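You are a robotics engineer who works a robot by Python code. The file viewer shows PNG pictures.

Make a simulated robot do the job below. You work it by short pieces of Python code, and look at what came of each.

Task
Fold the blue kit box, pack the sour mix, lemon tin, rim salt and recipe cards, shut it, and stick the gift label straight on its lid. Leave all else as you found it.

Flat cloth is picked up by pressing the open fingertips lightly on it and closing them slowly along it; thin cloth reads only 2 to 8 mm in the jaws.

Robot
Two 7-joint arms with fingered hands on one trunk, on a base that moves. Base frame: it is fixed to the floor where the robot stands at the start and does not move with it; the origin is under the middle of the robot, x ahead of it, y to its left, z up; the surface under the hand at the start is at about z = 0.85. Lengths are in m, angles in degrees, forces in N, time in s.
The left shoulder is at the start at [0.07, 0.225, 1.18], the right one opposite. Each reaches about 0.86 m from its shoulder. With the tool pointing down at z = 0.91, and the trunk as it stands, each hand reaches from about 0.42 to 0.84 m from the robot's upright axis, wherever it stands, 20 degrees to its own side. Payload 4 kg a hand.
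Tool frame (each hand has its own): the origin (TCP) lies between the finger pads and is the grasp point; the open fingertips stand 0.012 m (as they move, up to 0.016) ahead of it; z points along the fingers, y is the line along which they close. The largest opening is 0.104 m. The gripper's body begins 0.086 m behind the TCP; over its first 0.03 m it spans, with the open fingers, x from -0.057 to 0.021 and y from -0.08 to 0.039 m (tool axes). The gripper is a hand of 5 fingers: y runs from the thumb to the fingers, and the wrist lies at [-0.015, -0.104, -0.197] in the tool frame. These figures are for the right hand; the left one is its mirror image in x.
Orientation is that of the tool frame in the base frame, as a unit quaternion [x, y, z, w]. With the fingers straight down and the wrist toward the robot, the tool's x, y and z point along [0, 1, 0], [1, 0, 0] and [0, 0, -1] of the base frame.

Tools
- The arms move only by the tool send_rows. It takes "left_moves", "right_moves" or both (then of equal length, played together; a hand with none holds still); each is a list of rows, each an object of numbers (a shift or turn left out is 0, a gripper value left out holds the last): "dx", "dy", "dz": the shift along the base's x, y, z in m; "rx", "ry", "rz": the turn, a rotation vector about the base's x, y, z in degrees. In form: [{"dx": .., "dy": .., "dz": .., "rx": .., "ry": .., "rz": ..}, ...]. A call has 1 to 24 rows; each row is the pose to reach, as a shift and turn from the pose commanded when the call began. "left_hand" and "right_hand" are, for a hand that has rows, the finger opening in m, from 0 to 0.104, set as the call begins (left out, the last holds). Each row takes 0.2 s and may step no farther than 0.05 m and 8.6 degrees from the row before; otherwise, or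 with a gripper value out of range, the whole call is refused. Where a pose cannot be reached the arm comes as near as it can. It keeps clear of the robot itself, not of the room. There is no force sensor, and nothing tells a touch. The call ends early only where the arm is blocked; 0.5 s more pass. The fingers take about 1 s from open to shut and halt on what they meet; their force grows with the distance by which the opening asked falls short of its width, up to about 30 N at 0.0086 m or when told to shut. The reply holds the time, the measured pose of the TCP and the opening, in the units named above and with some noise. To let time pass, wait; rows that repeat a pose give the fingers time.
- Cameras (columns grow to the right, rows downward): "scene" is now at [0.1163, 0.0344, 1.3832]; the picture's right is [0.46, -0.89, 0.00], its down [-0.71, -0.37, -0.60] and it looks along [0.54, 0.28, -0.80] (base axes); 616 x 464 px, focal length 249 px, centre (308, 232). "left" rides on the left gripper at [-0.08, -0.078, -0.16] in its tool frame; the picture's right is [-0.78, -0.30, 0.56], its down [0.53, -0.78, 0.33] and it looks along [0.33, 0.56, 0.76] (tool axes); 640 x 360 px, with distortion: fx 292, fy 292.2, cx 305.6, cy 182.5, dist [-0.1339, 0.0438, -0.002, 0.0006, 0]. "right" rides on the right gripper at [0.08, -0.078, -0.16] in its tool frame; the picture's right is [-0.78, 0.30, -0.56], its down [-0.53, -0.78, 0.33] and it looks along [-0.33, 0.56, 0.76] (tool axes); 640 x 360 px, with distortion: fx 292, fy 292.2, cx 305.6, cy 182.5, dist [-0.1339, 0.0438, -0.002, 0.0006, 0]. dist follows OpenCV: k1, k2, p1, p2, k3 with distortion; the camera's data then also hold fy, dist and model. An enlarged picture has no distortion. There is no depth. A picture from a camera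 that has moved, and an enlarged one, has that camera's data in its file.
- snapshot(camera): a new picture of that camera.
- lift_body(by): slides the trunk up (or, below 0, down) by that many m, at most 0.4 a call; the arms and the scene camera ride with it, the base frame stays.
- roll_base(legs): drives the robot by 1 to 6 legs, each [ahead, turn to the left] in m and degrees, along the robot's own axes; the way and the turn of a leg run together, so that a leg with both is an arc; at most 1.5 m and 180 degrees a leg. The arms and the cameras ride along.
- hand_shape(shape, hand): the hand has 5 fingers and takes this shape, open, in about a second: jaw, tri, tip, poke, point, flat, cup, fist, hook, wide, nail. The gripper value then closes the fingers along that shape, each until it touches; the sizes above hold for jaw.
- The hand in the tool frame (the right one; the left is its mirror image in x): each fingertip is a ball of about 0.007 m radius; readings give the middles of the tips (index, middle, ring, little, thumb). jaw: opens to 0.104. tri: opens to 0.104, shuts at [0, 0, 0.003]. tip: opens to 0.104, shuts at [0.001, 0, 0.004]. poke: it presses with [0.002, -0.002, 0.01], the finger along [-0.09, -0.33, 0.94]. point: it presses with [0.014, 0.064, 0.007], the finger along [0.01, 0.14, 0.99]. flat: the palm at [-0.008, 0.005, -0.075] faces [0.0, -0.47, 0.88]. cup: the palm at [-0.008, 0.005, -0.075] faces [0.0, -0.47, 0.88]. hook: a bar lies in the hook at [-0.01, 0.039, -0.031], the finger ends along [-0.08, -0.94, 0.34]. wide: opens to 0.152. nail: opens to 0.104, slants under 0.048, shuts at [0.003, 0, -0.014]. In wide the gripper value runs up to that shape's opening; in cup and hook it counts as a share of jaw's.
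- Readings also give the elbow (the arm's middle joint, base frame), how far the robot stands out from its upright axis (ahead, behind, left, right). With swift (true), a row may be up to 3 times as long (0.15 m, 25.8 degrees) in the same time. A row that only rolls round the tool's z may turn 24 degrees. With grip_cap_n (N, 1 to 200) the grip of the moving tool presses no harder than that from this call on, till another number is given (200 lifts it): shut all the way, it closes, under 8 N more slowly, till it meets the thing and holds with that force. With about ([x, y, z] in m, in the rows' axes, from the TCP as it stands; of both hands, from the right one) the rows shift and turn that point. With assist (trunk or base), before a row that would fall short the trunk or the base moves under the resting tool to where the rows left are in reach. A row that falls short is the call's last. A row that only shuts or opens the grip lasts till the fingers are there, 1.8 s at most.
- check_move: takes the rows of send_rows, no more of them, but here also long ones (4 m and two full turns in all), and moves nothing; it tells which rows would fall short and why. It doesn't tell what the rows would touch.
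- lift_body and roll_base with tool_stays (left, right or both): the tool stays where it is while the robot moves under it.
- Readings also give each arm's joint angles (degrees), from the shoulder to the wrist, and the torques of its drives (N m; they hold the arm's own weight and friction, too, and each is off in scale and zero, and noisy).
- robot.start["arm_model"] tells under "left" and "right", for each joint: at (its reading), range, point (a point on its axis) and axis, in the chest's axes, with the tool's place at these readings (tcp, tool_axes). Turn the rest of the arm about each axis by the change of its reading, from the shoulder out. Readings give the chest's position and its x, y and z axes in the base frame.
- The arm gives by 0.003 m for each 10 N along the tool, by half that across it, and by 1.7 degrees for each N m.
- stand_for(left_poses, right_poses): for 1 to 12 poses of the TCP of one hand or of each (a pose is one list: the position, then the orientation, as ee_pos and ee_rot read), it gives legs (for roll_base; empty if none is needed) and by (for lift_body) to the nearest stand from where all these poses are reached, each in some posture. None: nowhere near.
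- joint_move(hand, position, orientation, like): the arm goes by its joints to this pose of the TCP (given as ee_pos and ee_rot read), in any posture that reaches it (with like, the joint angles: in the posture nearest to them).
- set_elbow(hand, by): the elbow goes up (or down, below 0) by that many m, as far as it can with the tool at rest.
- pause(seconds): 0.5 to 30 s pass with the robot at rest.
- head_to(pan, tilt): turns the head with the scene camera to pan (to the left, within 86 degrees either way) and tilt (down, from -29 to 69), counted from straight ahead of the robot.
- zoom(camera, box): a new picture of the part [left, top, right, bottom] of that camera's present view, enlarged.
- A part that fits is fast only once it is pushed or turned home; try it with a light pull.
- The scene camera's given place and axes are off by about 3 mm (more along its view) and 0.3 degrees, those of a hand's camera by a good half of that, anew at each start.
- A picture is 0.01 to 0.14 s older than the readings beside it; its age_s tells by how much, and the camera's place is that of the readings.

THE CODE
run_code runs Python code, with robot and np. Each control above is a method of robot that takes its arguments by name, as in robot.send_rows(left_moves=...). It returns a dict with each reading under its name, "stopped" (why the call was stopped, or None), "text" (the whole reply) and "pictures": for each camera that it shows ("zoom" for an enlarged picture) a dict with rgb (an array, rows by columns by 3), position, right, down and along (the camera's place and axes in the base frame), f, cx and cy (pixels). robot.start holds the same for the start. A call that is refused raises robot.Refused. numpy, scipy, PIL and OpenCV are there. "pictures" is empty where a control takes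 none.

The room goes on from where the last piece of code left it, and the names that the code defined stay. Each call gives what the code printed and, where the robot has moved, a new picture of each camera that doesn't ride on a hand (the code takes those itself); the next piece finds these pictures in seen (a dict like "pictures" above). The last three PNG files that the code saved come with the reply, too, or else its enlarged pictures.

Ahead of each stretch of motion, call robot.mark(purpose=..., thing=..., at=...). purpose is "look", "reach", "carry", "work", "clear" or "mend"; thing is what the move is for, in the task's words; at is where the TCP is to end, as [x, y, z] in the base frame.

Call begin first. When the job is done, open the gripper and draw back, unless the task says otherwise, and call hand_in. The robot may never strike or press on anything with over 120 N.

Request:
begin()

```text
The code runs in /workdir/runs/start0.
time_s: 0.0
left_ee_pos: [0.4618, 0.4005, 1.1286]
left_ee_rot: [0.707, 0.707, 0.0, 0.0]
left_width: 0.1035
left_shape: jaw
left_fingertips: [[-0.0058, 0.0588, 0.0027], [0.0106, 0.0588, 0.0046], [0.0281, 0.0595, 0.0003], [0.0432, 0.0571, -0.0194], [-0.0003, -0.0582, 0.0014]]
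left_joint angles: [45.6, 71.6, -7.0, 115.9, 74.3, -99.6, 27.1]
left_joint torques: [9.04, 7.99, 5.35, 0.44, -0.28, 0.68, 0.0]
left_elbow: [0.161, 0.5372, 1.1203]
right_ee_pos: [0.547, 0.0031, 1.0988]
right_ee_rot: [0.707, 0.707, 0.0, -0.001]
right_width: 0.1038
right_shape: jaw
right_fingertips: [[0.0064, 0.0582, 0.0032], [-0.0107, 0.059, 0.0041], [-0.0285, 0.0594, 0.0004], [-0.0431, 0.0566, -0.0196], [-0.0002, -0.0591, 0.002]]
right_joint angles: [92.2, 16.9, -72.0, 99.7, -122.1, 100.7, -105.7]
right_joint torques: [15.96, 1.02, 7.07, 0.17, -0.71, -0.27, -0.05]
right_elbow: [0.3888, -0.3005, 1.1991]
trunk travel left (down, up): [-0.675, 0.265]
robot x, y, heading: [-0.0013, -0.0025, 0.0]
stands out: [0.623, 0.27, 0.613, 0.368]
chest position: [0.0014, 0.001, 1.1807]
chest axes: [[1.0, 0.0, -0.0003], [0.0, 1.0, -0.0002], [0.0003, 0.0002, 1.0]]
head pan, tilt: [27.4, 52.9]
at 0 s; pictures: scene
```

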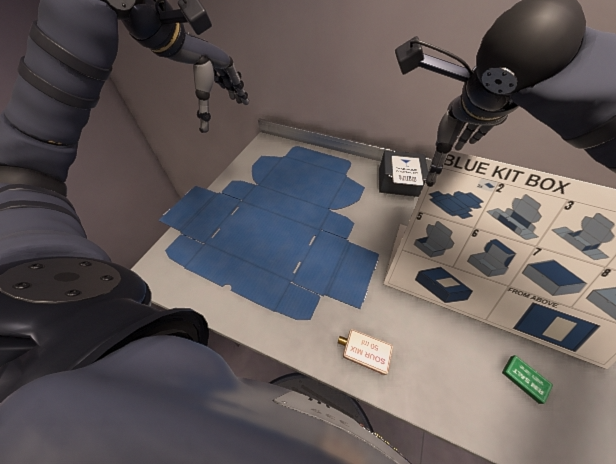

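```python
from PIL import Image
import json
print({k:(v if k not in('pictures',) else None) for k,v in robot.start.items() if k not in ('text',)})
p=robot.start['pictures']['scene']
print({k:v for k,v in p.items() if k!='rgb'})
def sv(pic,name):
    Image.fromarray(np.asarray(pic['rgb']).astype(np.uint8)).save(name)
z=robot.zoom(camera='scene',box=[380,140,616,370]); sv(z['pictures']['zoom'],'a.png'); print(z['pictures']['zoom']['rgb'].shape)
z=robot.zoom(camera='scene',box=[150,130,400,330]); sv(z['pictures']['zoom'],'b.png')
z2=robot.snapshot(camera='right'); sv(z2['pictures']['right'],'c.png')
```

```text
{'stopped': None, 'time_s': 0.0, 'left_ee_pos': [0.4618, 0.4005, 1.1286], 'left_ee_rot': [0.707, 0.707, 0.0, 0.0], 'left_width': 0.1035, 'left_shape': 'jaw', 'left_fingertips': [[-0.0058, 0.0588, 0.0027], [0.0106, 0.0588, 0.0046], [0.0281, 0.0595, 0.0003], [0.0432, 0.0571, -0.0194], [-0.0003, -0.0582, 0.0014]], 'left_joint angles': [45.6, 71.6, -7.0, 115.9, 74.3, -99.6, 27.1], 'left_joint torques': [9.04, 7.99, 5.35, 0.44, -0.28, 0.68, 0.0], 'left_elbow': [0.161, 0.5372, 1.1203], 'right_ee_pos': [0.547, 0.0031, 1.0988], 'right_ee_rot': [0.707, 0.707, 0.0, -0.001], 'right_width': 0.1038, 'right_shape': 'jaw', 'right_fingertips': [[0.0064, 0.0582, 0.0032], [-0.0107, 0.059, 0.0041], [-0.0285, 0.0594, 0.0004], [-0.0431, 0.0566, -0.0196], [-0.0002, -0.0591, 0.002]], 'right_joint angles': [92.2, 16.9, -72.0, 99.7, -122.1, 100.7, -105.7], 'right_joint torques': [15.96, 1.02, 7.07, 0.17, -0.71, -0.27, -0.05], 'right_elbow': [0.3888, -0.3005, 1.1991], 'trunk travel left (down, up)': [-0.675, 0.265], 'robot x, y, heading': [-0.0013, -0.0025, 0.0], 'stands out': [0.623, 0.27, 0.613, 0.368], 'chest position': [0.0014, 0.001, 1.1807], 'chest axes': [[1.0, 0.0, -0.0003], [0.0, 1.0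, -0.0002], [0.0003, 0.0002, 1.0]], 'head pan, tilt': [27.4, 52.9], 'pictures': None, 'arm_model': {'left': {'at': [45.57, 71.57, -6.97, 115.91, 74.33, -99.62, 27.1], 'range': [[-66.0, 170.0], [-23.0, 147.0], [-147.0, 147.0], [2.0, 144.0], [-164.0, 164.0], [-115.0, 115.0], [-172.0, 172.0]], 'point': [[0.0697, 0.1548, 0.0001], [0.0697, 0.2248, 0.0001], [0.092, 0.3187, -0.0218], [0.1597, 0.5371, -0.0603], [0.2301, 0.5093, 0.0069], [0.3566, 0.4146, 0.1464], [0.3897, 0.4146, 0.1025]], 'axis': [[0.0, -1.0, -0.0002], [0.6999, -0.0001, 0.7143], [-0.2258, -0.9488, 0.2211], [0.5877, -0.3136, -0.7458], [-0.6002, 0.4492, -0.6618], [-0.3637, -0.8902, -0.2744], [-0.6021, -0.0001, 0.7984]], 'slides': [False, False, False, False, False, False, False], 'tcp': [0.4611, 0.3996, -0.0508], 'tool_axes': [[-0.0001, 1.0, 0.0001], [1.0, 0.0001, 0.0003], [0.0003, 0.0001, -1.0]]}, 'right': {'at': [92.21, 16.93, -72.01, 99.67, -122.11, 100.72, -105.7], 'range': [[-66.0, 170.0], [-23.0, 147.0], [-147.0, 147.0], [2.0, 144.0], [-164.0, 164.0], [-115.0, 115.0], [-172.0, 172.0]], 'point': [[0.0697, -0.1552, 0.0001], [0.0697, -0.2252, 0.0], [0.1643, -0.254, 0.0037], [0.3904, -0.3031, 0.0187], [0.4201, -0.2119, 0.0511], [0.4413, -0.0126, 0.1162], [0.4744, -0.0126, 0.0723]], 'axis': [[0.0, -1.0, -0.0002], [0.0389, 0.0002, -0.9992], [0.9559, -0.2912, 0.0371], [-0.1268, -0.2957, 0.9468], [0.1003, 0.9458, 0.3088], [-0.7685, 0.2708, -0.5798], [0.6023, 0.0001, -0.7983]], 'slides': [False, False, False, False, False, False, False], 'tcp': [0.5458, 0.0025, -0.081], 'tool_axes': [[0.0001, 1.0, 0.0003], [1.0, -0.0001, 0.0006], [0.0006, 0.0003, -1.0]]}}}
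{'position': array([0.1163, 0.0344, 1.3832]), 'right': array([ 0.4599, -0.8879,  0.    ]), 'down': array([-0.7086, -0.367 , -0.6027]), 'along': array([ 0.5351,  0.2772, -0.798 ]), 'f': 248.8, 'cx': 308.0, 'cy': 232.0, 'age_s': 0.118}
(464, 616, 3)
at 0 s; pictures: a.png, b.png, c.png
```

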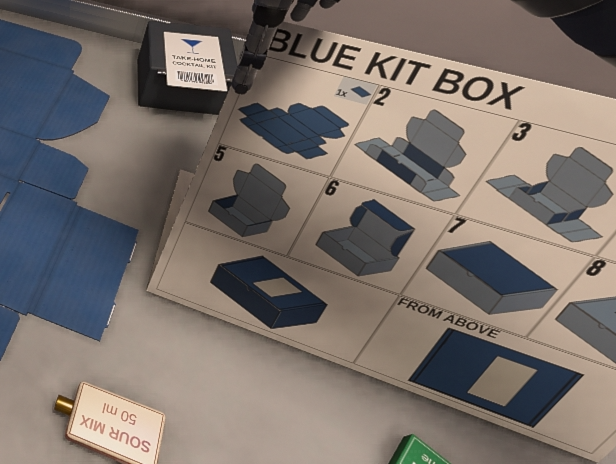

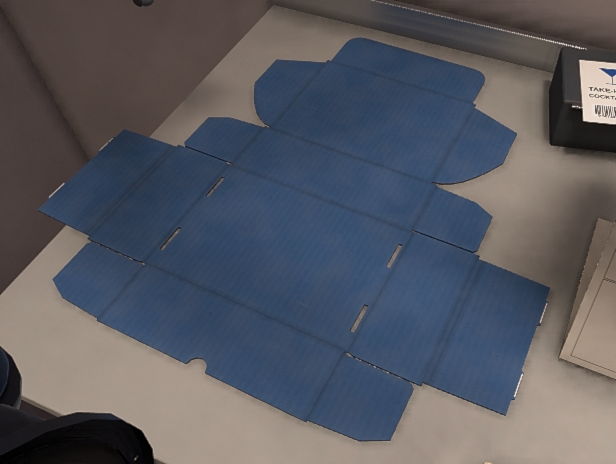

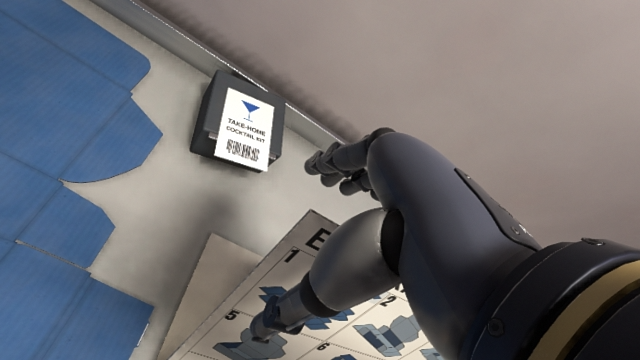

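```python
robot.mark(purpose='look',thing='instruction board and items',at=[0.547,0.003,1.099])
r=robot.head_to(pan=-20,tilt=48)
s=robot.snapshot(camera='scene')['pictures']['scene']; sv(s,'a.png')
S_right=s
print({k:v for k,v in s.items() if k!='rgb'})
z2=robot.snapshot(camera='left'); sv(z2['pictures']['left'],'c.png')
```

```text
{'position': array([ 0.1243, -0.0268,  1.3899]), 'right': array([-3.430e-01, -9.393e-01,  2.000e-04]), 'down': array([-0.6976,  0.2546, -0.6697]), 'along': array([ 0.629 , -0.2299, -0.7426]), 'f': 248.8, 'cx': 308.0, 'cy': 232.0, 'age_s': 0.107}
at 2 s; pictures: scene, a.png, c.png
```

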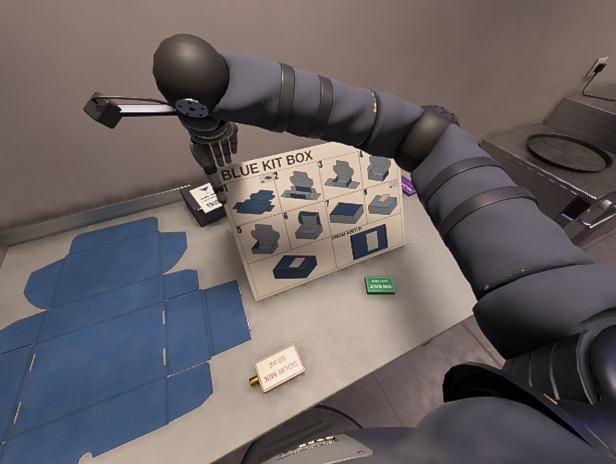

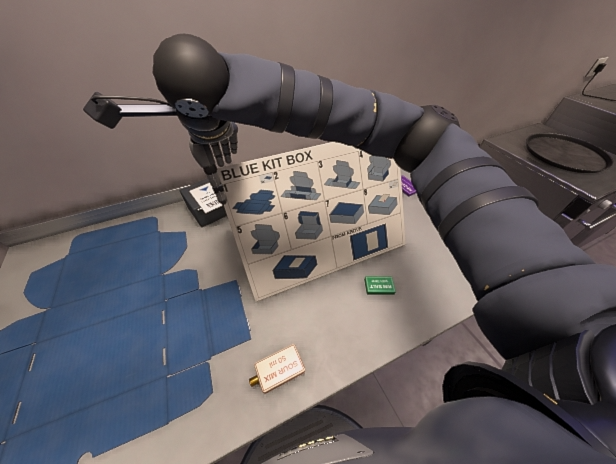

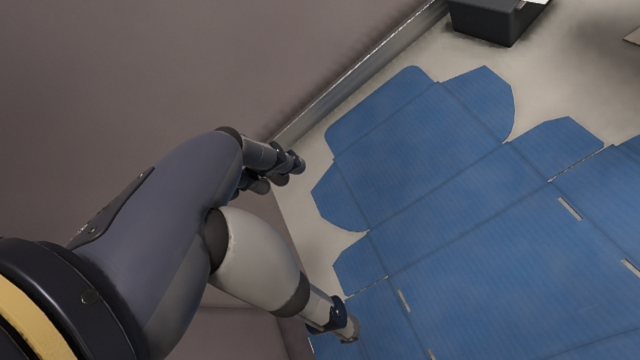

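```python
def zm(box,name,cam='scene'):
    z=robot.zoom(camera=cam,box=box)['pictures']['zoom']; sv(z,name); return z
zm([220,150,320,225],'a.png');zm([310,140,420,222],'b.png');zm([235,205,335,290],'c.png')
```

```text
at 2 s; pictures: a.png, b.png, c.png
```

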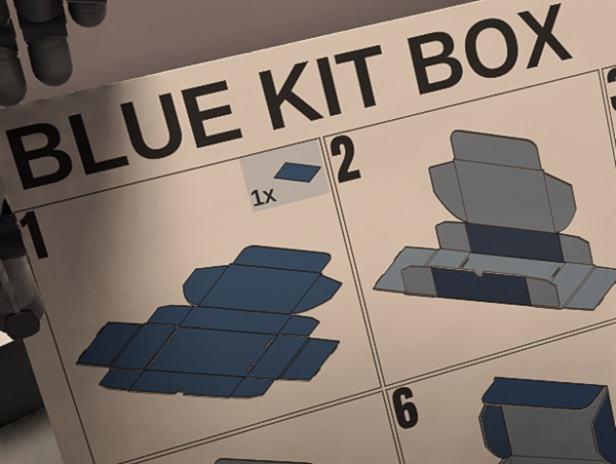

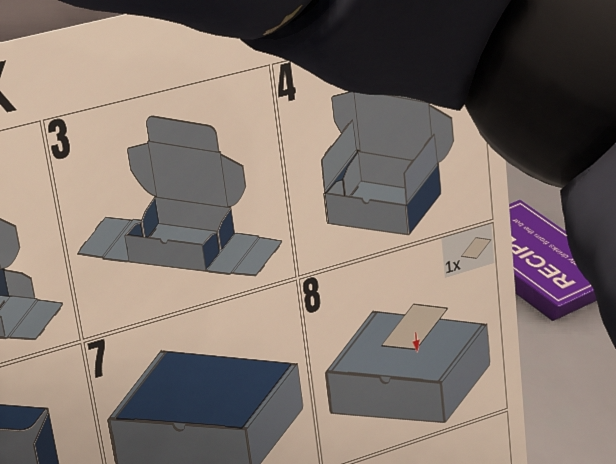

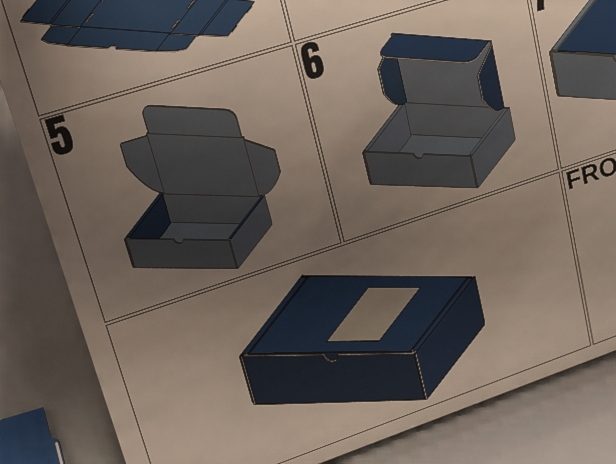

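```python
zm([320,180,420,260],'a.png');zm([350,140,450,215],'b.png');zm([340,250,420,310],'c.png')
```

```text
at 2 s; pictures: a.png, b.png, c.png
```

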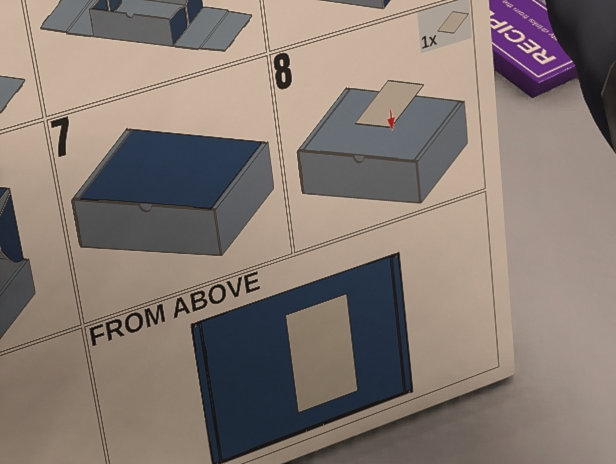

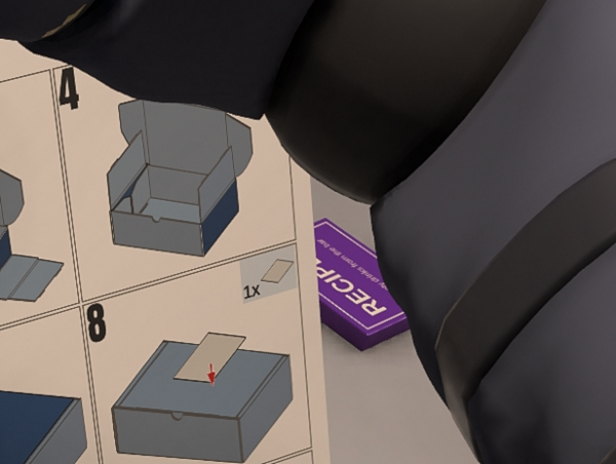

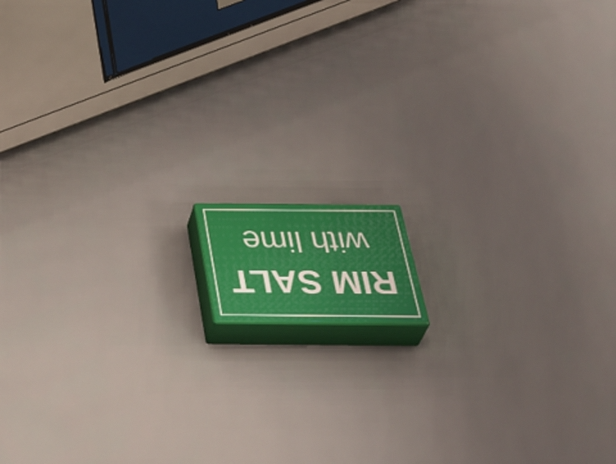

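```python
import cv2
def proj(pic,P):
    P=np.atleast_2d(np.array(P,float))-np.array(pic['position'])
    x=P@np.array(pic['right']);y=P@np.array(pic['down']);z=P@np.array(pic['along'])
    xn,yn=x/z,y/z
    if pic.get('dist') is not None:
        k1,k2,p1,p2,k3=pic['dist']; r2=xn*xn+yn*yn; rad=1+k1*r2+k2*r2*r2+k3*r2**3
        xn,yn=xn*rad+2*p1*xn*yn+p2*(r2+2*xn*xn), yn*rad+p1*(r2+2*yn*yn)+2*p2*xn*yn
    return np.stack([pic['f']*xn+pic['cx'],pic.get('fy',pic['f'])*yn+pic['cy']],-1), z
def ray(pic,uv):
    u,v=uv
    if pic.get('dist') is not None:
        K=np.array([[pic['f'],0,pic['cx']],[0,pic.get('fy',pic['f']),pic['cy']],[0,0,1.]])
        xn,yn=cv2.undistortPointsIter(np.array([[[u,v]]],float),K,np.array(pic['dist'],float),None,None,(cv2.TERM_CRITERIA_COUNT,50,0))[0,0]
    else: xn=(u-pic['cx'])/pic['f']; yn=(v-pic['cy'])/pic['f']
    d=np.array(pic['along'])+xn*np.array(pic['right'])+yn*np.array(pic['down'])
    return np.array(pic['position']),d/np.linalg.norm(d)
def onz(pic,uv,z):
    o,d=ray(pic,uv); return o+d*(z-o[2])/d[2]
def tri(*obs):
    A=np.zeros((3,3));b=np.zeros(3);rs=[]
    for pic,uv in obs:
        o,d=ray(pic,uv);M=np.eye(3)-np.outer(d,d);A+=M;b+=M@o;rs.append((o,M))
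    X=np.linalg.solve(A,b); return X,[round(float(np.linalg.norm(M@(X-o))),4) for o,M in rs]
def ortho(pic,x0,x1,y0,y1,z,res=0.001,grid=0.05):
    xs=np.arange(x1,x0,-res);ys=np.arange(y1,y0,-res)
    X,Y=np.meshgrid(xs,ys,indexing='ij')
    uv,zz=proj(pic,np.stack([X.ravel(),Y.ravel(),np.full(X.size,z)],-1))
    uv[zz<=0]=-1
    im=cv2.remap(np.asarray(pic['rgb']).astype(np.uint8),uv[:,0].reshape(X.shape).astype(np.float32),uv[:,1].reshape(X.shape).astype(np.float32),cv2.INTER_CUBIC)
    im=np.ascontiguousarray(im)
    if grid:
        for x in np.arange(np.ceil(x0/grid)*grid,x1,grid):
            r_=int(round((x1-x)/res)); cv2.putText(im,'%.2f'%x,(0,r_),0,0.35,(255,255,0),1)
            for y in np.arange(np.ceil(y0/grid)*grid,y1,grid):
                c=int(round((y1-y)/res)); cv2.drawMarker(im,(c,r_),(255,255,0),cv2.MARKER_CROSS,5,1)
        for y in np.arange(np.ceil(y0/grid)*grid,y1,grid):
            c=int(round((y1-y)/res)); cv2.putText(im,'%.2f'%y,(c-12,10),0,0.35,(255,255,0),1)
    return im
S0=robot.start['pictures']['scene']
HL0=robot.snapshot(camera='left')['pictures']['left']; HR0=robot.snapshot(camera='right')['pictures']['right']
print({k:v for k,v in HL0.items() if k!='rgb'})
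Image.fromarray(ortho(S0,0.15,0.85,-0.3,0.75,0.85)).save('a.png')
Image.fromarray(ortho(S_right,0.15,0.85,-0.7,0.45,0.85)).save('b.png')
Image.fromarray(ortho(HL0,0.15,0.85,-0.3,0.75,0.85)).save('c.png')
```

```text
{'position': array([0.3832, 0.3197, 1.2893]), 'right': array([-0.2967, -0.7768, -0.5554]), 'down': array([-0.7772,  0.5344, -0.3323]), 'along': array([ 0.555 ,  0.3331, -0.7623]), 'f': 292.0, 'cx': 305.6, 'cy': 182.5, 'fy': 292.2, 'dist': array([-0.1339,  0.0438, -0.002 ,  0.0006,  0.    ]), 'model': 'radial', 'age_s': 0.109}
at 2 s; pictures: a.png, b.png, c.png
```

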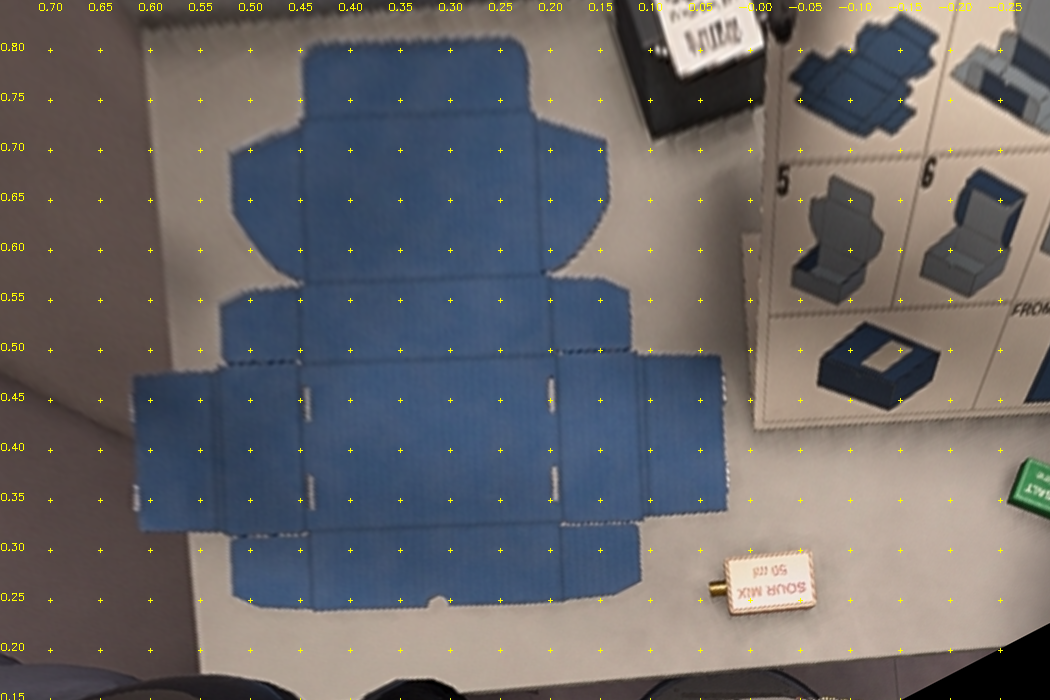

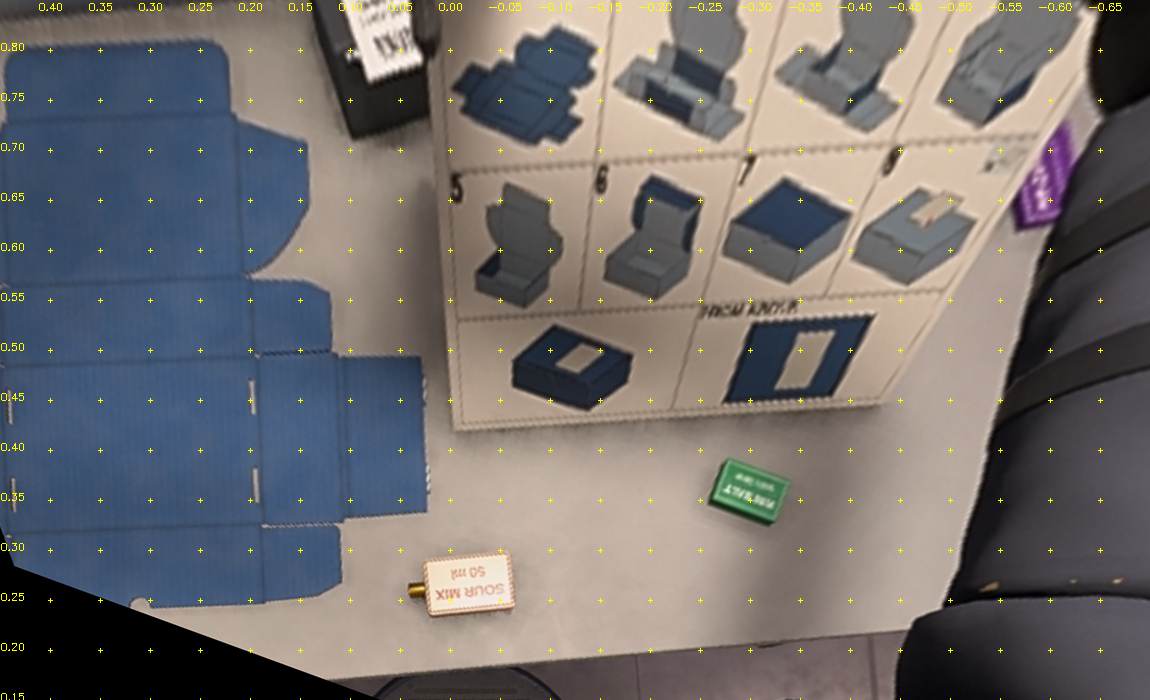

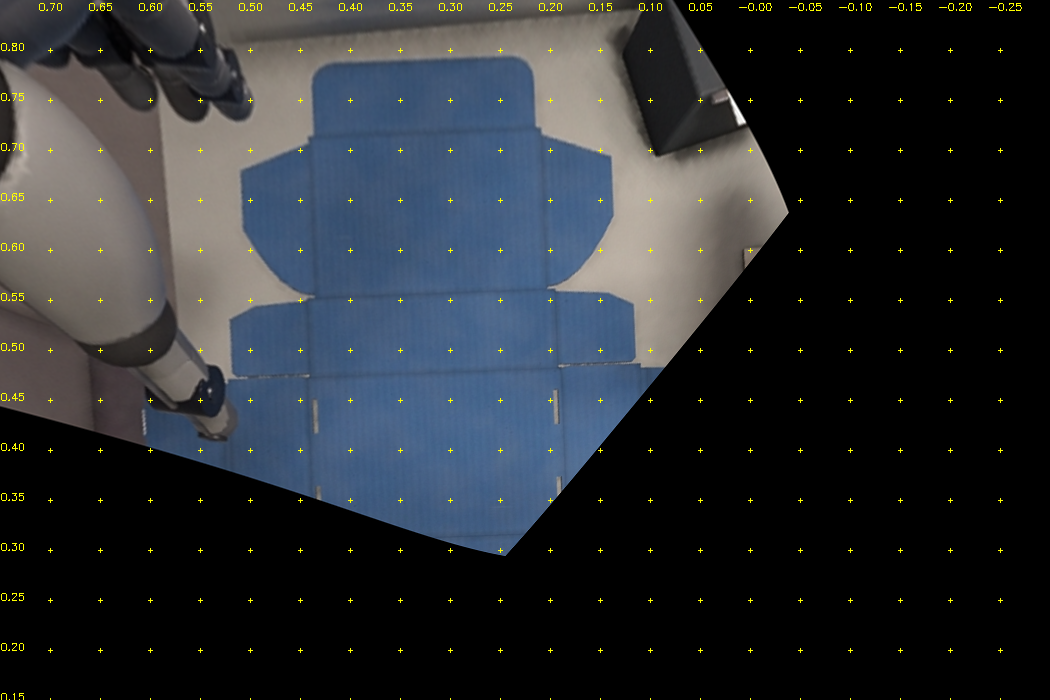

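```python
za=zm([160,270,270,352],'a.png');zb=zm([130,350,240,432],'b.png');zc=zm([170,170,250,230],'c.png')
```

```text
at 2 s; pictures: a.png, b.png, c.png
```

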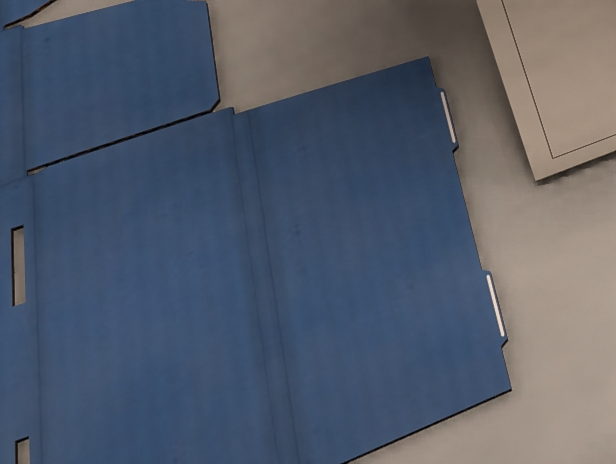

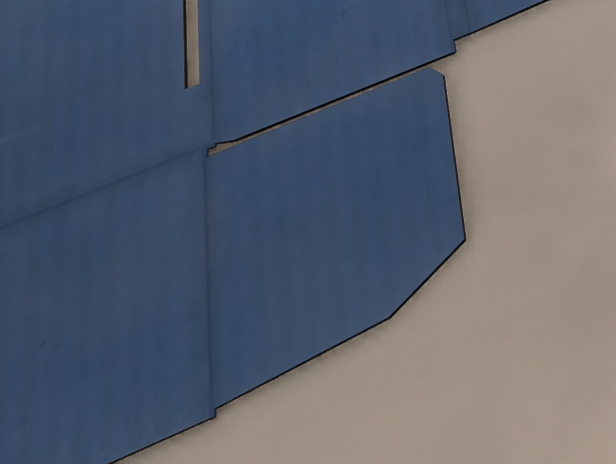

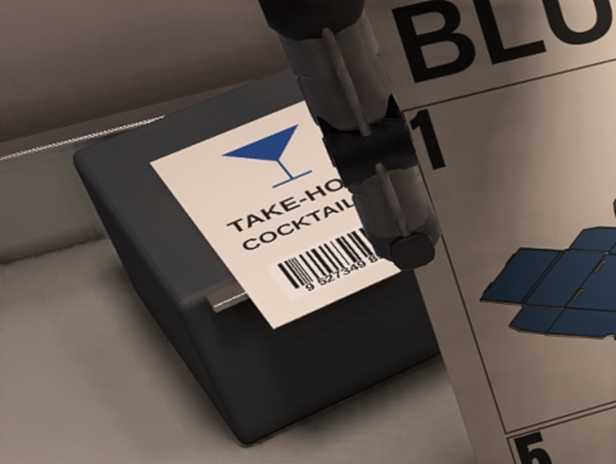

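```python
zd=zm([170,50,330,190],'a.png','right');ze=zm([480,90,640,230],'b.png','left');zf=zm([300,40,540,240],'c.png','left')
```

```text
at 2 s; pictures: a.png, b.png, c.png
```

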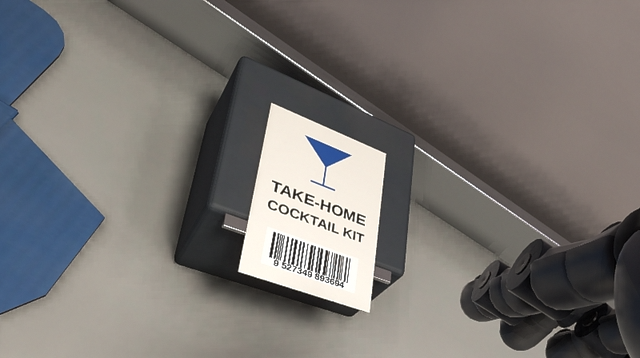

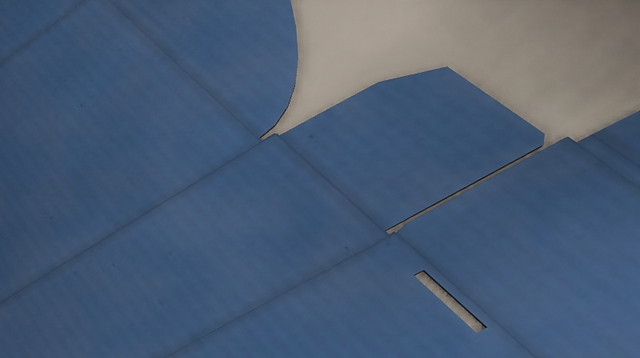

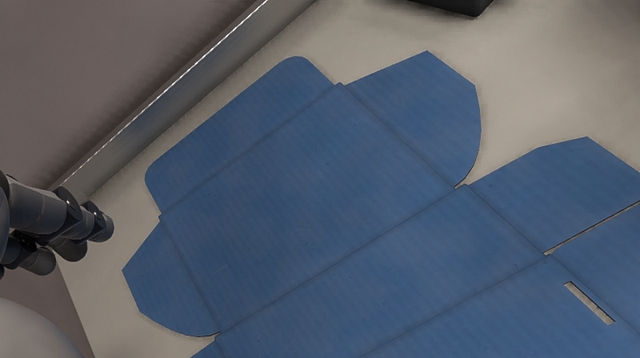

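```python
zs=zm([110,205,230,295],'a.png');zr=zm([0,20,200,290],'b.png','right');zl=zm([420,50,640,230],'c.png','left')
```

```text
at 2 s; pictures: a.png, b.png, c.png
```

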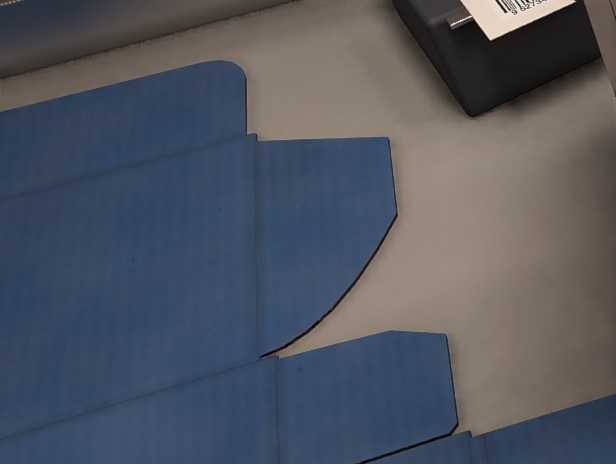

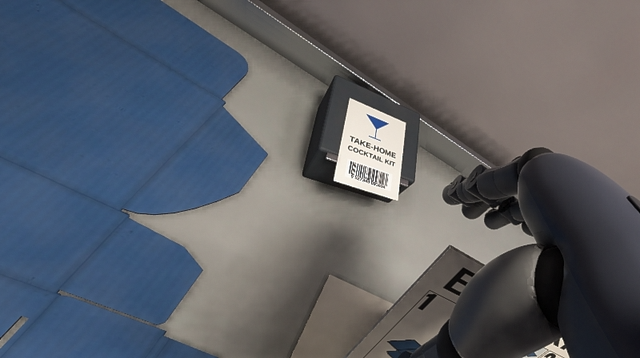

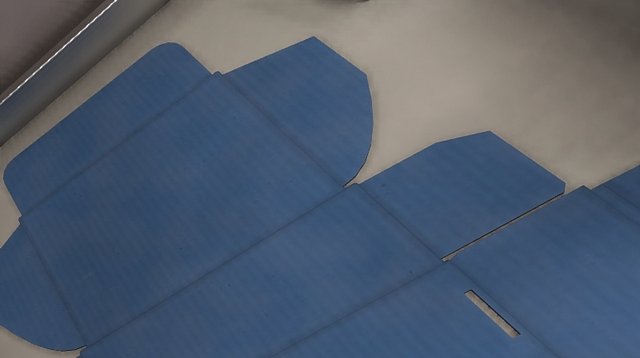

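```python
pts={'wingA':((388,138),(268,154),(315,36)),'wingB':((397,213),(238,194),(366,73)),'earB':((447,335),(202,269),(490,131)),'earA':((391,330),(186,247),(437,142)),'lidc':((256,134),(226,102),(218,71))}
for k,(a,b,c) in pts.items():
    print(k,[ (np.round(t[0],4),t[1]) for t in (tri((zs,a),(zr,b),(zl,c)),tri((zr,b),(zl,c)))])
    print('   ',np.round(onz(zs,a,0.86),4),np.round(onz(zr,b,0.86),4),np.round(onz(zl,c,0.86),4))
print({k:v for k,v in zr.items() if k!='rgb'})
```

```text
wingA [(array([0.6883, 0.1411, 0.8611]), [0.0049, 0.0023, 0.0034]), (array([0.6865, 0.143 , 0.8605]), [0.0014, 0.0014])]
    [0.6947 0.1388 0.86  ] [0.6884 0.1435 0.86  ] [0.6852 0.1427 0.86  ]
wingB [(array([0.6299, 0.1387, 0.8618]), [0.0052, 0.0031, 0.0023]), (array([0.6282, 0.1407, 0.8611]), [0.0006, 0.0006])]
    [0.6366 0.1361 0.86  ] [0.628  0.1407 0.86  ] [0.6295 0.1403 0.86  ]
earB [(array([0.545 , 0.1198, 0.8593]), [0.0047, 0.0032, 0.003]), (array([0.5431, 0.1222, 0.8609]), [0.0018, 0.0018])]
    [0.5476 0.116  0.86  ] [0.545  0.1229 0.86  ] [0.5417 0.1214 0.86  ]
earA [(array([0.5563, 0.144 , 0.8602]), [0.004, 0.0017, 0.0032]), (array([0.5553, 0.1455, 0.8587]), [0.0015, 0.0015])]
    [0.5601 0.1417 0.86  ] [0.5565 0.1458 0.86  ] [0.5532 0.1457 0.86  ]
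lidc [(array([0.717 , 0.2099, 0.8607]), [0.0048, 0.0016, 0.0036]), (array([0.7161, 0.2116, 0.8586]), [0.0013, 0.0013])]
    [0.7233 0.2082 0.86  ] [0.7167 0.2116 0.86  ] [0.7134 0.2118 0.86  ]
{'position': array([0.4695, 0.0825, 1.2601]), 'right': array([ 0.296 , -0.7768,  0.5559]), 'down': array([-0.7773, -0.534 , -0.3325]), 'along': array([ 0.5552, -0.3336, -0.7618]), 'f': 348.4, 'cx': 443.9, 'cy': 213.8, 'age_s': 0.128}
at 2 s; pictures: none, as the robot has not moved
```

```python
robot.mark(purpose='look',thing='room for the base beside the table',at=[0.462,0.40,1.129])
r=robot.head_to(pan=84,tilt=40)
s=robot.snapshot(camera='scene')['pictures']['scene']; S_left=s
```

```text
at 4 s; pictures: scene
```

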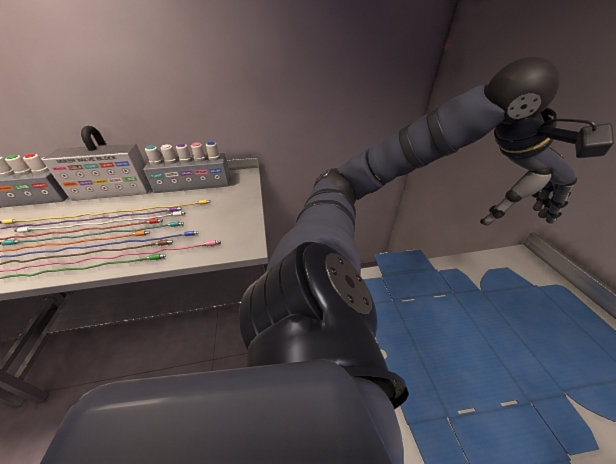

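```python
for uv in [(267,260),(0,296),(258,168),(130,278)]:
    print(uv,np.round(onz(S_left,uv,0.85),3),np.round(onz(S_left,uv,0.75),3))
print('floor',[np.round(onz(S_left,uv,0),2) for uv in [(100,322),(220,305),(30,405),(380,250)]])
# board corners
print('board TL',tri((S0,(437,150)),(HR0,(309,209))))
print('board BL',onz(S0,(384,284),0.86),onz(S_right,(256,301),0.86),'BR',onz(S_right,(405,244),0.86))
print('label',[np.round(tri((zc,a),(zd,b))[0],4) for a,b in [((150,162),(271,102)),((273,329),(238,272))]])
```

```text
(267, 260) [-0.011  0.618  0.85 ] [-0.023  0.715  0.75 ]
(0, 296) [-0.708  0.56   0.85 ] [-0.847  0.646  0.75 ]
(258, 168) [-0.069  1.252  0.85 ] [-0.092  1.464  0.75 ]
(130, 278) [-0.394  0.588  0.85 ] [-0.476  0.679  0.75 ]
floor [array([-1.12,  1.02,  0.  ]), array([-0.41,  1.07, -0.  ]), array([-1.23,  0.6 ,  0.  ]), array([0.78, 1.46, 0.  ])]
board TL (array([0.55966977, 0.00888443, 1.11751193]), [0.0025, 0.0025])
board BL [ 0.4149903  -0.00564985  0.86      ] [ 0.41381466 -0.00566655  0.86      ] BR [ 0.44000653 -0.42607799  0.86      ]
label [array([0.7622, 0.1006, 0.9434]), array([0.661 , 0.0662, 0.9385])]
at 4 s; pictures: none, as the robot has not moved
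```

```python
from scipy.spatial.transform import Rotation as Rot
from scipy.optimize import least_squares
AM=robot.start['arm_model']
def fk(side,q):
    m=AM[side]; R=np.eye(3); t=np.zeros(3); pts=[]
    for i in range(7):
        a=np.array(m['axis'][i]);a=a/np.linalg.norm(a);p=np.array(m['point'][i])
        pts.append(R@p+t)
        Ri=Rot.from_rotvec(a*np.radians(q[i]-m['at'][i])).as_matrix()
        t=t+R@(p-Ri@p); R=R@Ri
    return R@np.array(m['tcp'])+t, R@np.array(m['tool_axes']).T, pts
def ik(side,P,Rm,q0=None,margin=4):
    m=AM[side]; lo=np.array(m['range'])[:,0]+margin;hi=np.array(m['range'])[:,1]-margin
    q0=np.clip(np.array(m['at'] if q0 is None else q0,float),lo+.01,hi-.01)
    def f(q):
        p,R,_=fk(side,q); return np.r_[(p-P)*100,Rot.from_matrix(R@Rm.T).as_rotvec()*20,(q-q0)*0.0005]
    s=least_squares(f,q0,bounds=(lo,hi),max_nfev=60)
    return s.x,np.linalg.norm(s.fun[:6])
R0=np.array([[0,1,0],[1,0,0],[0,0,-1.]])
def RZ(a): return Rot.from_euler('z',a,degrees=True).as_matrix()
def RY(a): return Rot.from_euler('y',a,degrees=True).as_matrix()
def RX(a): return Rot.from_euler('x',a,degrees=True).as_matrix()
# board top-left via its side plane
o,d=ray(HR0,(309,209)); n=np.array([-np.sin(np.radians(3.5)),np.cos(np.radians(3.5)),0]); print('board TL',o+d*((np.array([0.412,-0.003,0])-o)@n)/(d@n))
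for lift in (0,0.1,0.2):
    print('lift',lift)
    for P in [(0.37,0.0),(0.45,-0.05),(0.55,-0.1),(0.68,-0.12),(0.52,-0.25)]:
        out=[]
        for nm,Rm in [('down',R0),('yaw45',RZ(45)@R0),('yaw90',RZ(90)@R0),('p30',RY(-30)@R0),('y45p30',RZ(45)@RY(-30)@R0),('y90p30',RZ(90)@RY(-30)@R0),('yaw-45',RZ(-45)@R0)]:
            q,e=ik('right',np.array([P[0],P[1],0.87-1.18-lift]),Rm); out.append('%s:%s'%(nm,'ok' if e<0.1 else '%.1f'%e))
        print(P,out)
```

```text
board TL [0.5645349  0.00632943 1.10713616]
lift 0
(0.37, 0.0) ['down:ok', 'yaw45:ok', 'yaw90:ok', 'p30:ok', 'y45p30:1.8', 'y90p30:ok', 'yaw-45:ok']
(0.45, -0.05) ['down:ok', 'yaw45:ok', 'yaw90:3.5', 'p30:0.3', 'y45p30:ok', 'y90p30:ok', 'yaw-45:ok']
(0.55, -0.1) ['down:ok', 'yaw45:ok', 'yaw90:7.4', 'p30:2.3', 'y45p30:ok', 'y90p30:ok', 'yaw-45:ok']
(0.68, -0.12) ['down:ok', 'yaw45:2.6', 'yaw90:6.5', 'p30:2.0', 'y45p30:ok', 'y90p30:1.2', 'yaw-45:ok']
(0.52, -0.25) ['down:ok', 'yaw45:1.2', 'yaw90:10.9', 'p30:2.8', 'y45p30:ok', 'y90p30:1.7', 'yaw-45:ok']
lift 0.1
(0.37, 0.0) ['down:ok', 'yaw45:ok', 'yaw90:ok', 'p30:1.4', 'y45p30:2.8', 'y90p30:ok', 'yaw-45:ok']
(0.45, -0.05) ['down:ok', 'yaw45:ok', 'yaw90:2.5', 'p30:3.0', 'y45p30:ok', 'y90p30:ok', 'yaw-45:ok']
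(0.55, -0.1) ['down:ok', 'yaw45:ok', 'yaw90:4.4', 'p30:4.3', 'y45p30:ok', 'y90p30:ok', 'yaw-45:ok']
(0.68, -0.12) ['down:ok', 'yaw45:2.7', 'yaw90:5.6', 'p30:3.6', 'y45p30:ok', 'y90p30:3.6', 'yaw-45:ok']
(0.52, -0.25) ['down:ok', 'yaw45:0.3', 'yaw90:7.1', 'p30:3.5', 'y45p30:ok', 'y90p30:ok', 'yaw-45:ok']
lift 0.2
(0.37, 0.0) ['down:ok', 'yaw45:1.4', 'yaw90:ok', 'p30:4.5', 'y45p30:3.4', 'y90p30:ok', 'yaw-45:ok']
(0.45, -0.05) ['down:ok', 'yaw45:ok', 'yaw90:1.2', 'p30:5.4', 'y45p30:0.6', 'y90p30:ok', 'yaw-45:ok']
(0.55, -0.1) ['down:ok', 'yaw45:ok', 'yaw90:3.1', 'p30:6.1', 'y45p30:ok', 'y90p30:ok', 'yaw-45:ok']
(0.68, -0.12) ['down:ok', 'yaw45:3.5', 'yaw90:5.8', 'p30:4.7', 'y45p30:ok', 'y90p30:6.9', 'yaw-45:ok']
(0.52, -0.25) ['down:0.7', 'yaw45:ok', 'yaw90:4.3', 'p30:10.2', 'y45p30:ok', 'y90p30:0.2', 'yaw-45:ok']
at 4 s; pictures: none, as the robot has not moved
```

```python
def show(r,keys=('stopped','time_s','left_ee_pos','left_width','right_ee_pos','right_width','robot x, y, heading')):
    print({k:r[k] for k in keys if k in r})
robot.mark(purpose='reach',thing='blue kit box blank',at=[0.41,0.26,1.2])
r=robot.lift_body(by=0.10); show(r)
r=robot.head_to(pan=25,tilt=52)
r=robot.roll_base(legs=[[-0.05,-70],[-0.2,0]]); show(r); print(r['text'])
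```

```text
{'stopped': None, 'time_s': 5.5, 'left_ee_pos': [0.462, 0.3998, 1.2277], 'left_width': 0.1035, 'right_ee_pos': [0.5475, 0.0037, 1.1982], 'right_width': 0.1038, 'robot x, y, heading': [-0.0013, -0.0025, 0.0]}
{'stopped': None, 'time_s': 12.0, 'left_ee_pos': [0.4276, -0.0881, 1.2271], 'left_width': 0.1035, 'right_ee_pos': [0.0816, -0.3011, 1.1965], 'right_width': 0.1038, 'robot x, y, heading': [-0.1066, 0.214, -70.4]}
time_s: 12.0
left_ee_pos: [0.4276, -0.0881, 1.2271]
left_ee_rot: [0.985, 0.171, 0.0, -0.002]
left_width: 0.1035
left_shape: jaw
left_fingertips: [[-0.0058, 0.0588, 0.0027], [0.0106, 0.0588, 0.0046], [0.0281, 0.0595, 0.0003], [0.0432, 0.0571, -0.0194], [-0.0003, -0.0582, 0.0014]]
left_joint angles: [45.7, 71.7, -7.2, 115.9, 74.4, -99.6, 27.2]
left_joint torques: [9.53, 7.49, 5.52, 0.46, -0.27, 0.64, -0.01]
left_elbow: [0.4561, 0.2471, 1.2173]
right_ee_pos: [0.0816, -0.3011, 1.1965]
right_ee_rot: [0.985, 0.17, 0.0, -0.002]
right_width: 0.1038
right_shape: jaw
right_fingertips: [[0.0064, 0.0582, 0.0032], [-0.0107, 0.059, 0.0041], [-0.0285, 0.0594, 0.0004], [-0.0431, 0.0566, -0.0196], [-0.0002, -0.0591, 0.002]]
right_joint angles: [92.4, 17.0, -72.1, 99.6, -121.9, 100.6, -105.7]
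right_joint torques: [15.7, 0.44, 7.9, -0.55, -0.68, -0.21, -0.08]
right_elbow: [-0.2622, -0.2555, 1.301]
trunk travel left (down, up): [-0.774, 0.166]
robot x, y, heading: [-0.1066, 0.214, -70.4]
stands out: [0.626, 0.27, 0.614, 0.368]
chest position: [-0.1054, 0.2112, 1.2797]
chest axes: [[0.3368, -0.9416, -0.003], [0.9416, 0.3368, -0.0003], [0.0013, -0.0027, 1.0]]
head pan, tilt: [25.0, 51.9]
at 12 s; pictures: scene
```

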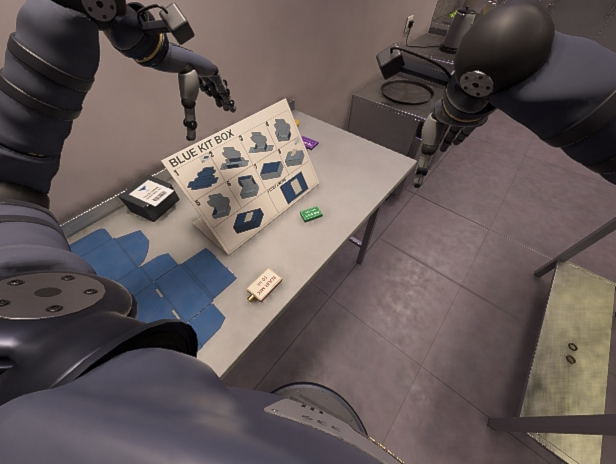

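```python
S_mid=seen['scene']
zy=zm([275,100,345,165],'a.png')
HLm=robot.snapshot(camera='left')['pictures']['left']; HRm=robot.snapshot(camera='right')['pictures']['right']
sv(HLm,'b.png');sv(HRm,'c.png')
for nm,uv,z in [('yellow',(297,122),0.87),('recipe',(310,144),0.87),('tableFR',(417,160),0.858),('cart',(559,262),0.2),('cartleg',(490,423),0.0),('tleg',(358,265),0.0)]:
    print(nm,np.round(onz(S_mid,uv,z),3))
```

```text
yellow [ 0.807 -0.665  0.87 ]
recipe [ 0.634 -0.578  0.87 ]
tableFR [ 0.253 -0.817  0.858]
cart [-0.557 -1.491  0.2  ]
cartleg [-0.638 -0.5    0.   ]
tleg [ 0.334 -0.747  0.   ]
at 12 s; pictures: a.png, b.png, c.png
```

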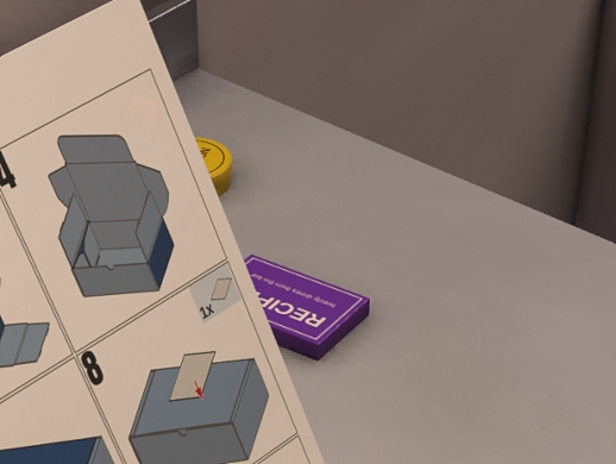

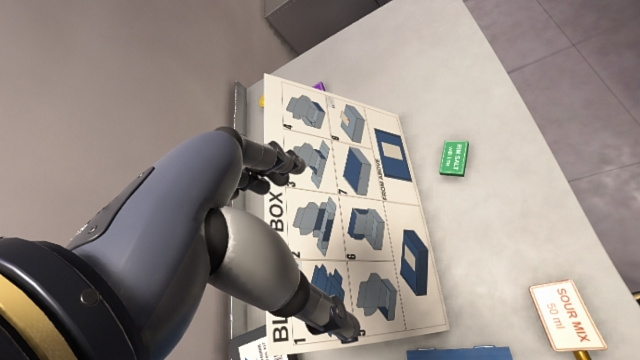

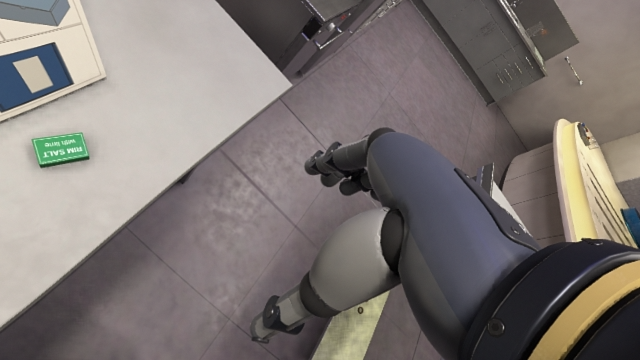

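```python
ZM_salt=robot.zoom(camera='left',box=[405,130,505,190])['pictures']['zoom']
ZM_sour=robot.zoom(camera='left',box=[500,265,640,360])['pictures']['zoom']
ZM_saltR=robot.zoom(camera='right',box=[10,120,110,180])['pictures']['zoom']
ZS_sour=robot.zoom(camera='scene',box=[225,255,305,315])['pictures']['zoom']
r=robot.roll_base(legs=[[-0.05,72.4]]); show(r)
r=robot.head_to(pan=4,tilt=54)
print(r['text'])
```

```text
{'stopped': None, 'time_s': 15.7, 'left_ee_pos': [0.3054, 0.6555, 1.228], 'left_width': 0.1035, 'right_ee_pos': [0.4029, 0.2609, 1.1999], 'right_width': 0.1038, 'robot x, y, heading': [-0.1427, 0.2433, 1.8]}
time_s: 16.9
left_ee_pos: [0.3051, 0.6558, 1.2278]
left_ee_rot: [0.696, 0.718, -0.001, 0.0]
left_width: 0.1035
left_shape: jaw
left_fingertips: [[-0.0058, 0.0588, 0.0027], [0.0106, 0.0588, 0.0046], [0.0281, 0.0595, 0.0003], [0.0432, 0.0571, -0.0194], [-0.0003, -0.0582, 0.0014]]
left_joint angles: [45.5, 71.8, -7.1, 116.0, 74.5, -99.4, 27.2]
left_joint torques: [9.03, 7.99, 5.42, 0.44, -0.31, 0.71, 0.0]
left_elbow: [-0.0048, 0.7851, 1.2197]
right_ee_pos: [0.4024, 0.2611, 1.2002]
right_ee_rot: [0.696, 0.718, 0.001, 0.0]
right_width: 0.1038
right_shape: jaw
right_fingertips: [[0.0064, 0.0582, 0.0032], [-0.0107, 0.059, 0.0041], [-0.0285, 0.0594, 0.0004], [-0.0431, 0.0566, -0.0196], [-0.0002, -0.0591, 0.002]]
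right_joint angles: [92.5, 17.0, -72.2, 99.6, -121.9, 100.6, -105.7]
right_joint torques: [15.82, 0.04, 6.79, -0.26, -0.75, -0.23, -0.06]
right_elbow: [0.2574, -0.0491, 1.2995]
trunk travel left (down, up): [-0.774, 0.166]
robot x, y, heading: [-0.1428, 0.2433, 1.7]
stands out: [0.622, 0.27, 0.614, 0.368]
chest position: [-0.1439, 0.2417, 1.2797]
chest axes: [[0.9995, 0.0321, -0.0002], [-0.0321, 0.9995, -0.0002], [0.0001, 0.0002, 1.0]]
head pan, tilt: [4.0, 53.9]
at 17 s; pictures: scene, 037_zoom.png, 038_zoom.png, 039_zoom.png
```

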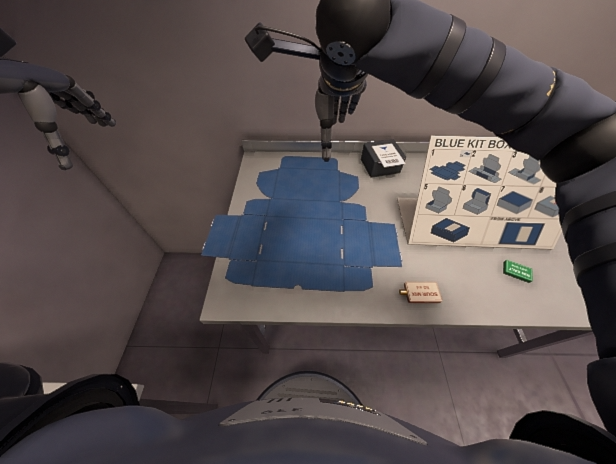

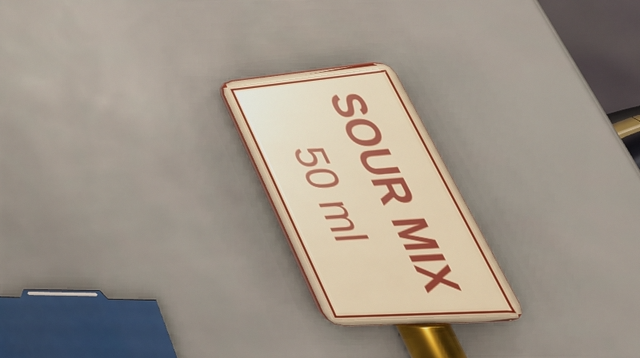

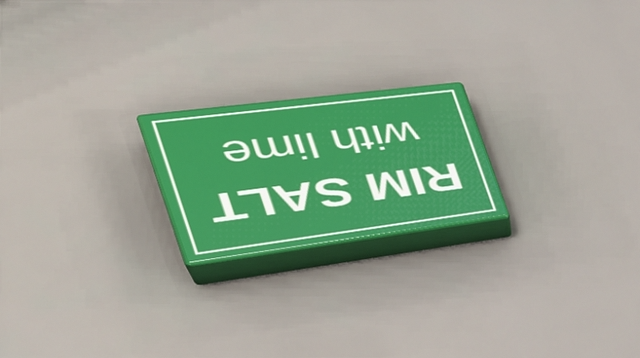

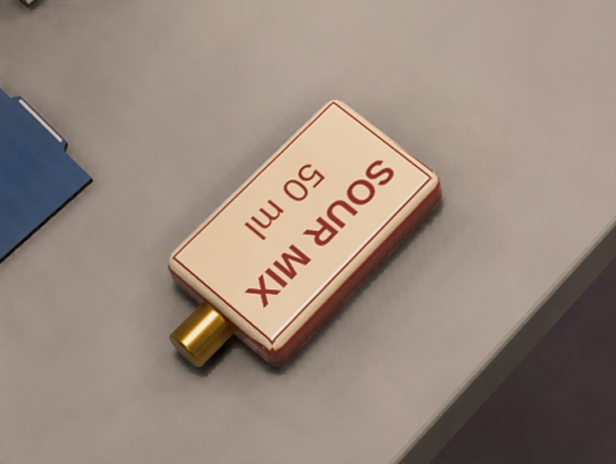

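```python
def zoomat(cam,P,half,base=None):
    b=robot.snapshot(camera=cam)['pictures'][cam] if base is None else base
    uv,_=proj(b,P); u,v=uv[0]; H,W=b['rgb'].shape[:2]; hv=half*H/W
    u=min(max(u,half),W-half); v=min(max(v,hv),H-hv)
    return robot.zoom(camera=cam,box=[float(u-half),float(v-hv),float(u+half),float(v+hv)])['pictures']['zoom']
def mosaic(cam,x0,x1,y0,y1,z,res=0.0007,half=55,grid=0.05):
    b=robot.snapshot(camera=cam)['pictures'][cam]
    H,W=b['rgb'].shape[:2]
    out=ortho(b,x0,x1,y0,y1,z,res,0)
    xs=np.arange(x1,x0,-res);ys=np.arange(y1,y0,-res); X,Y=np.meshgrid(xs,ys,indexing='ij')
    P=np.stack([X.ravel(),Y.ravel(),np.full(X.size,z)],-1)
    uv,_=proj(b,P); u0,v0=np.maximum(uv.min(0),0);u1,v1=np.minimum(uv.max(0),[W,H]); hv=half*H/W
    for u in np.arange(u0+half*.9,u1+half*.9,half*1.8):
        for v in np.arange(v0+hv*.9,v1+hv*.9,hv*1.8):
            uu=min(max(u,half),W-half); vv=min(max(v,hv),H-hv)
            zp=robot.zoom(camera=cam,box=[float(uu-half),float(vv-hv),float(uu+half),float(vv+hv)])['pictures']['zoom']
            q,_=proj(zp,P); m=((q[:,0]>2)&(q[:,0]<W-3)&(q[:,1]>2)&(q[:,1]<H-3)).reshape(X.shape)
            out[m]=ortho(zp,x0,x1,y0,y1,z,res,0)[m]
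    if grid:
        for x in np.arange(np.ceil(x0/grid)*grid,x1,grid):
            r_=int(round((x1-x)/res)); cv2.putText(out,'%.2f'%x,(0,r_),0,0.35,(255,255,0),1)
            for y in np.arange(np.ceil(y0/grid)*grid,y1,grid):
                c=int(round((y1-y)/res)); cv2.drawMarker(out,(c,r_),(255,255,0),cv2.MARKER_CROSS,5,1)
        for y in np.arange(np.ceil(y0/grid)*grid,y1,grid):
            c=int(round((y1-y)/res)); cv2.putText(out,'%.2f'%y,(c-12,10),0,0.35,(255,255,0),1)
    return out
M1=mosaic('scene',0.2,0.83,-0.02,0.65,0.86,res=0.0005)
Image.fromarray(M1).save('a.png')
M2=mosaic('right',0.2,0.83,-0.02,0.65,0.86,res=0.0005,half=110)
Image.fromarray(M2).save('b.png')
```

```text
at 17 s; pictures: a.png, b.png
```

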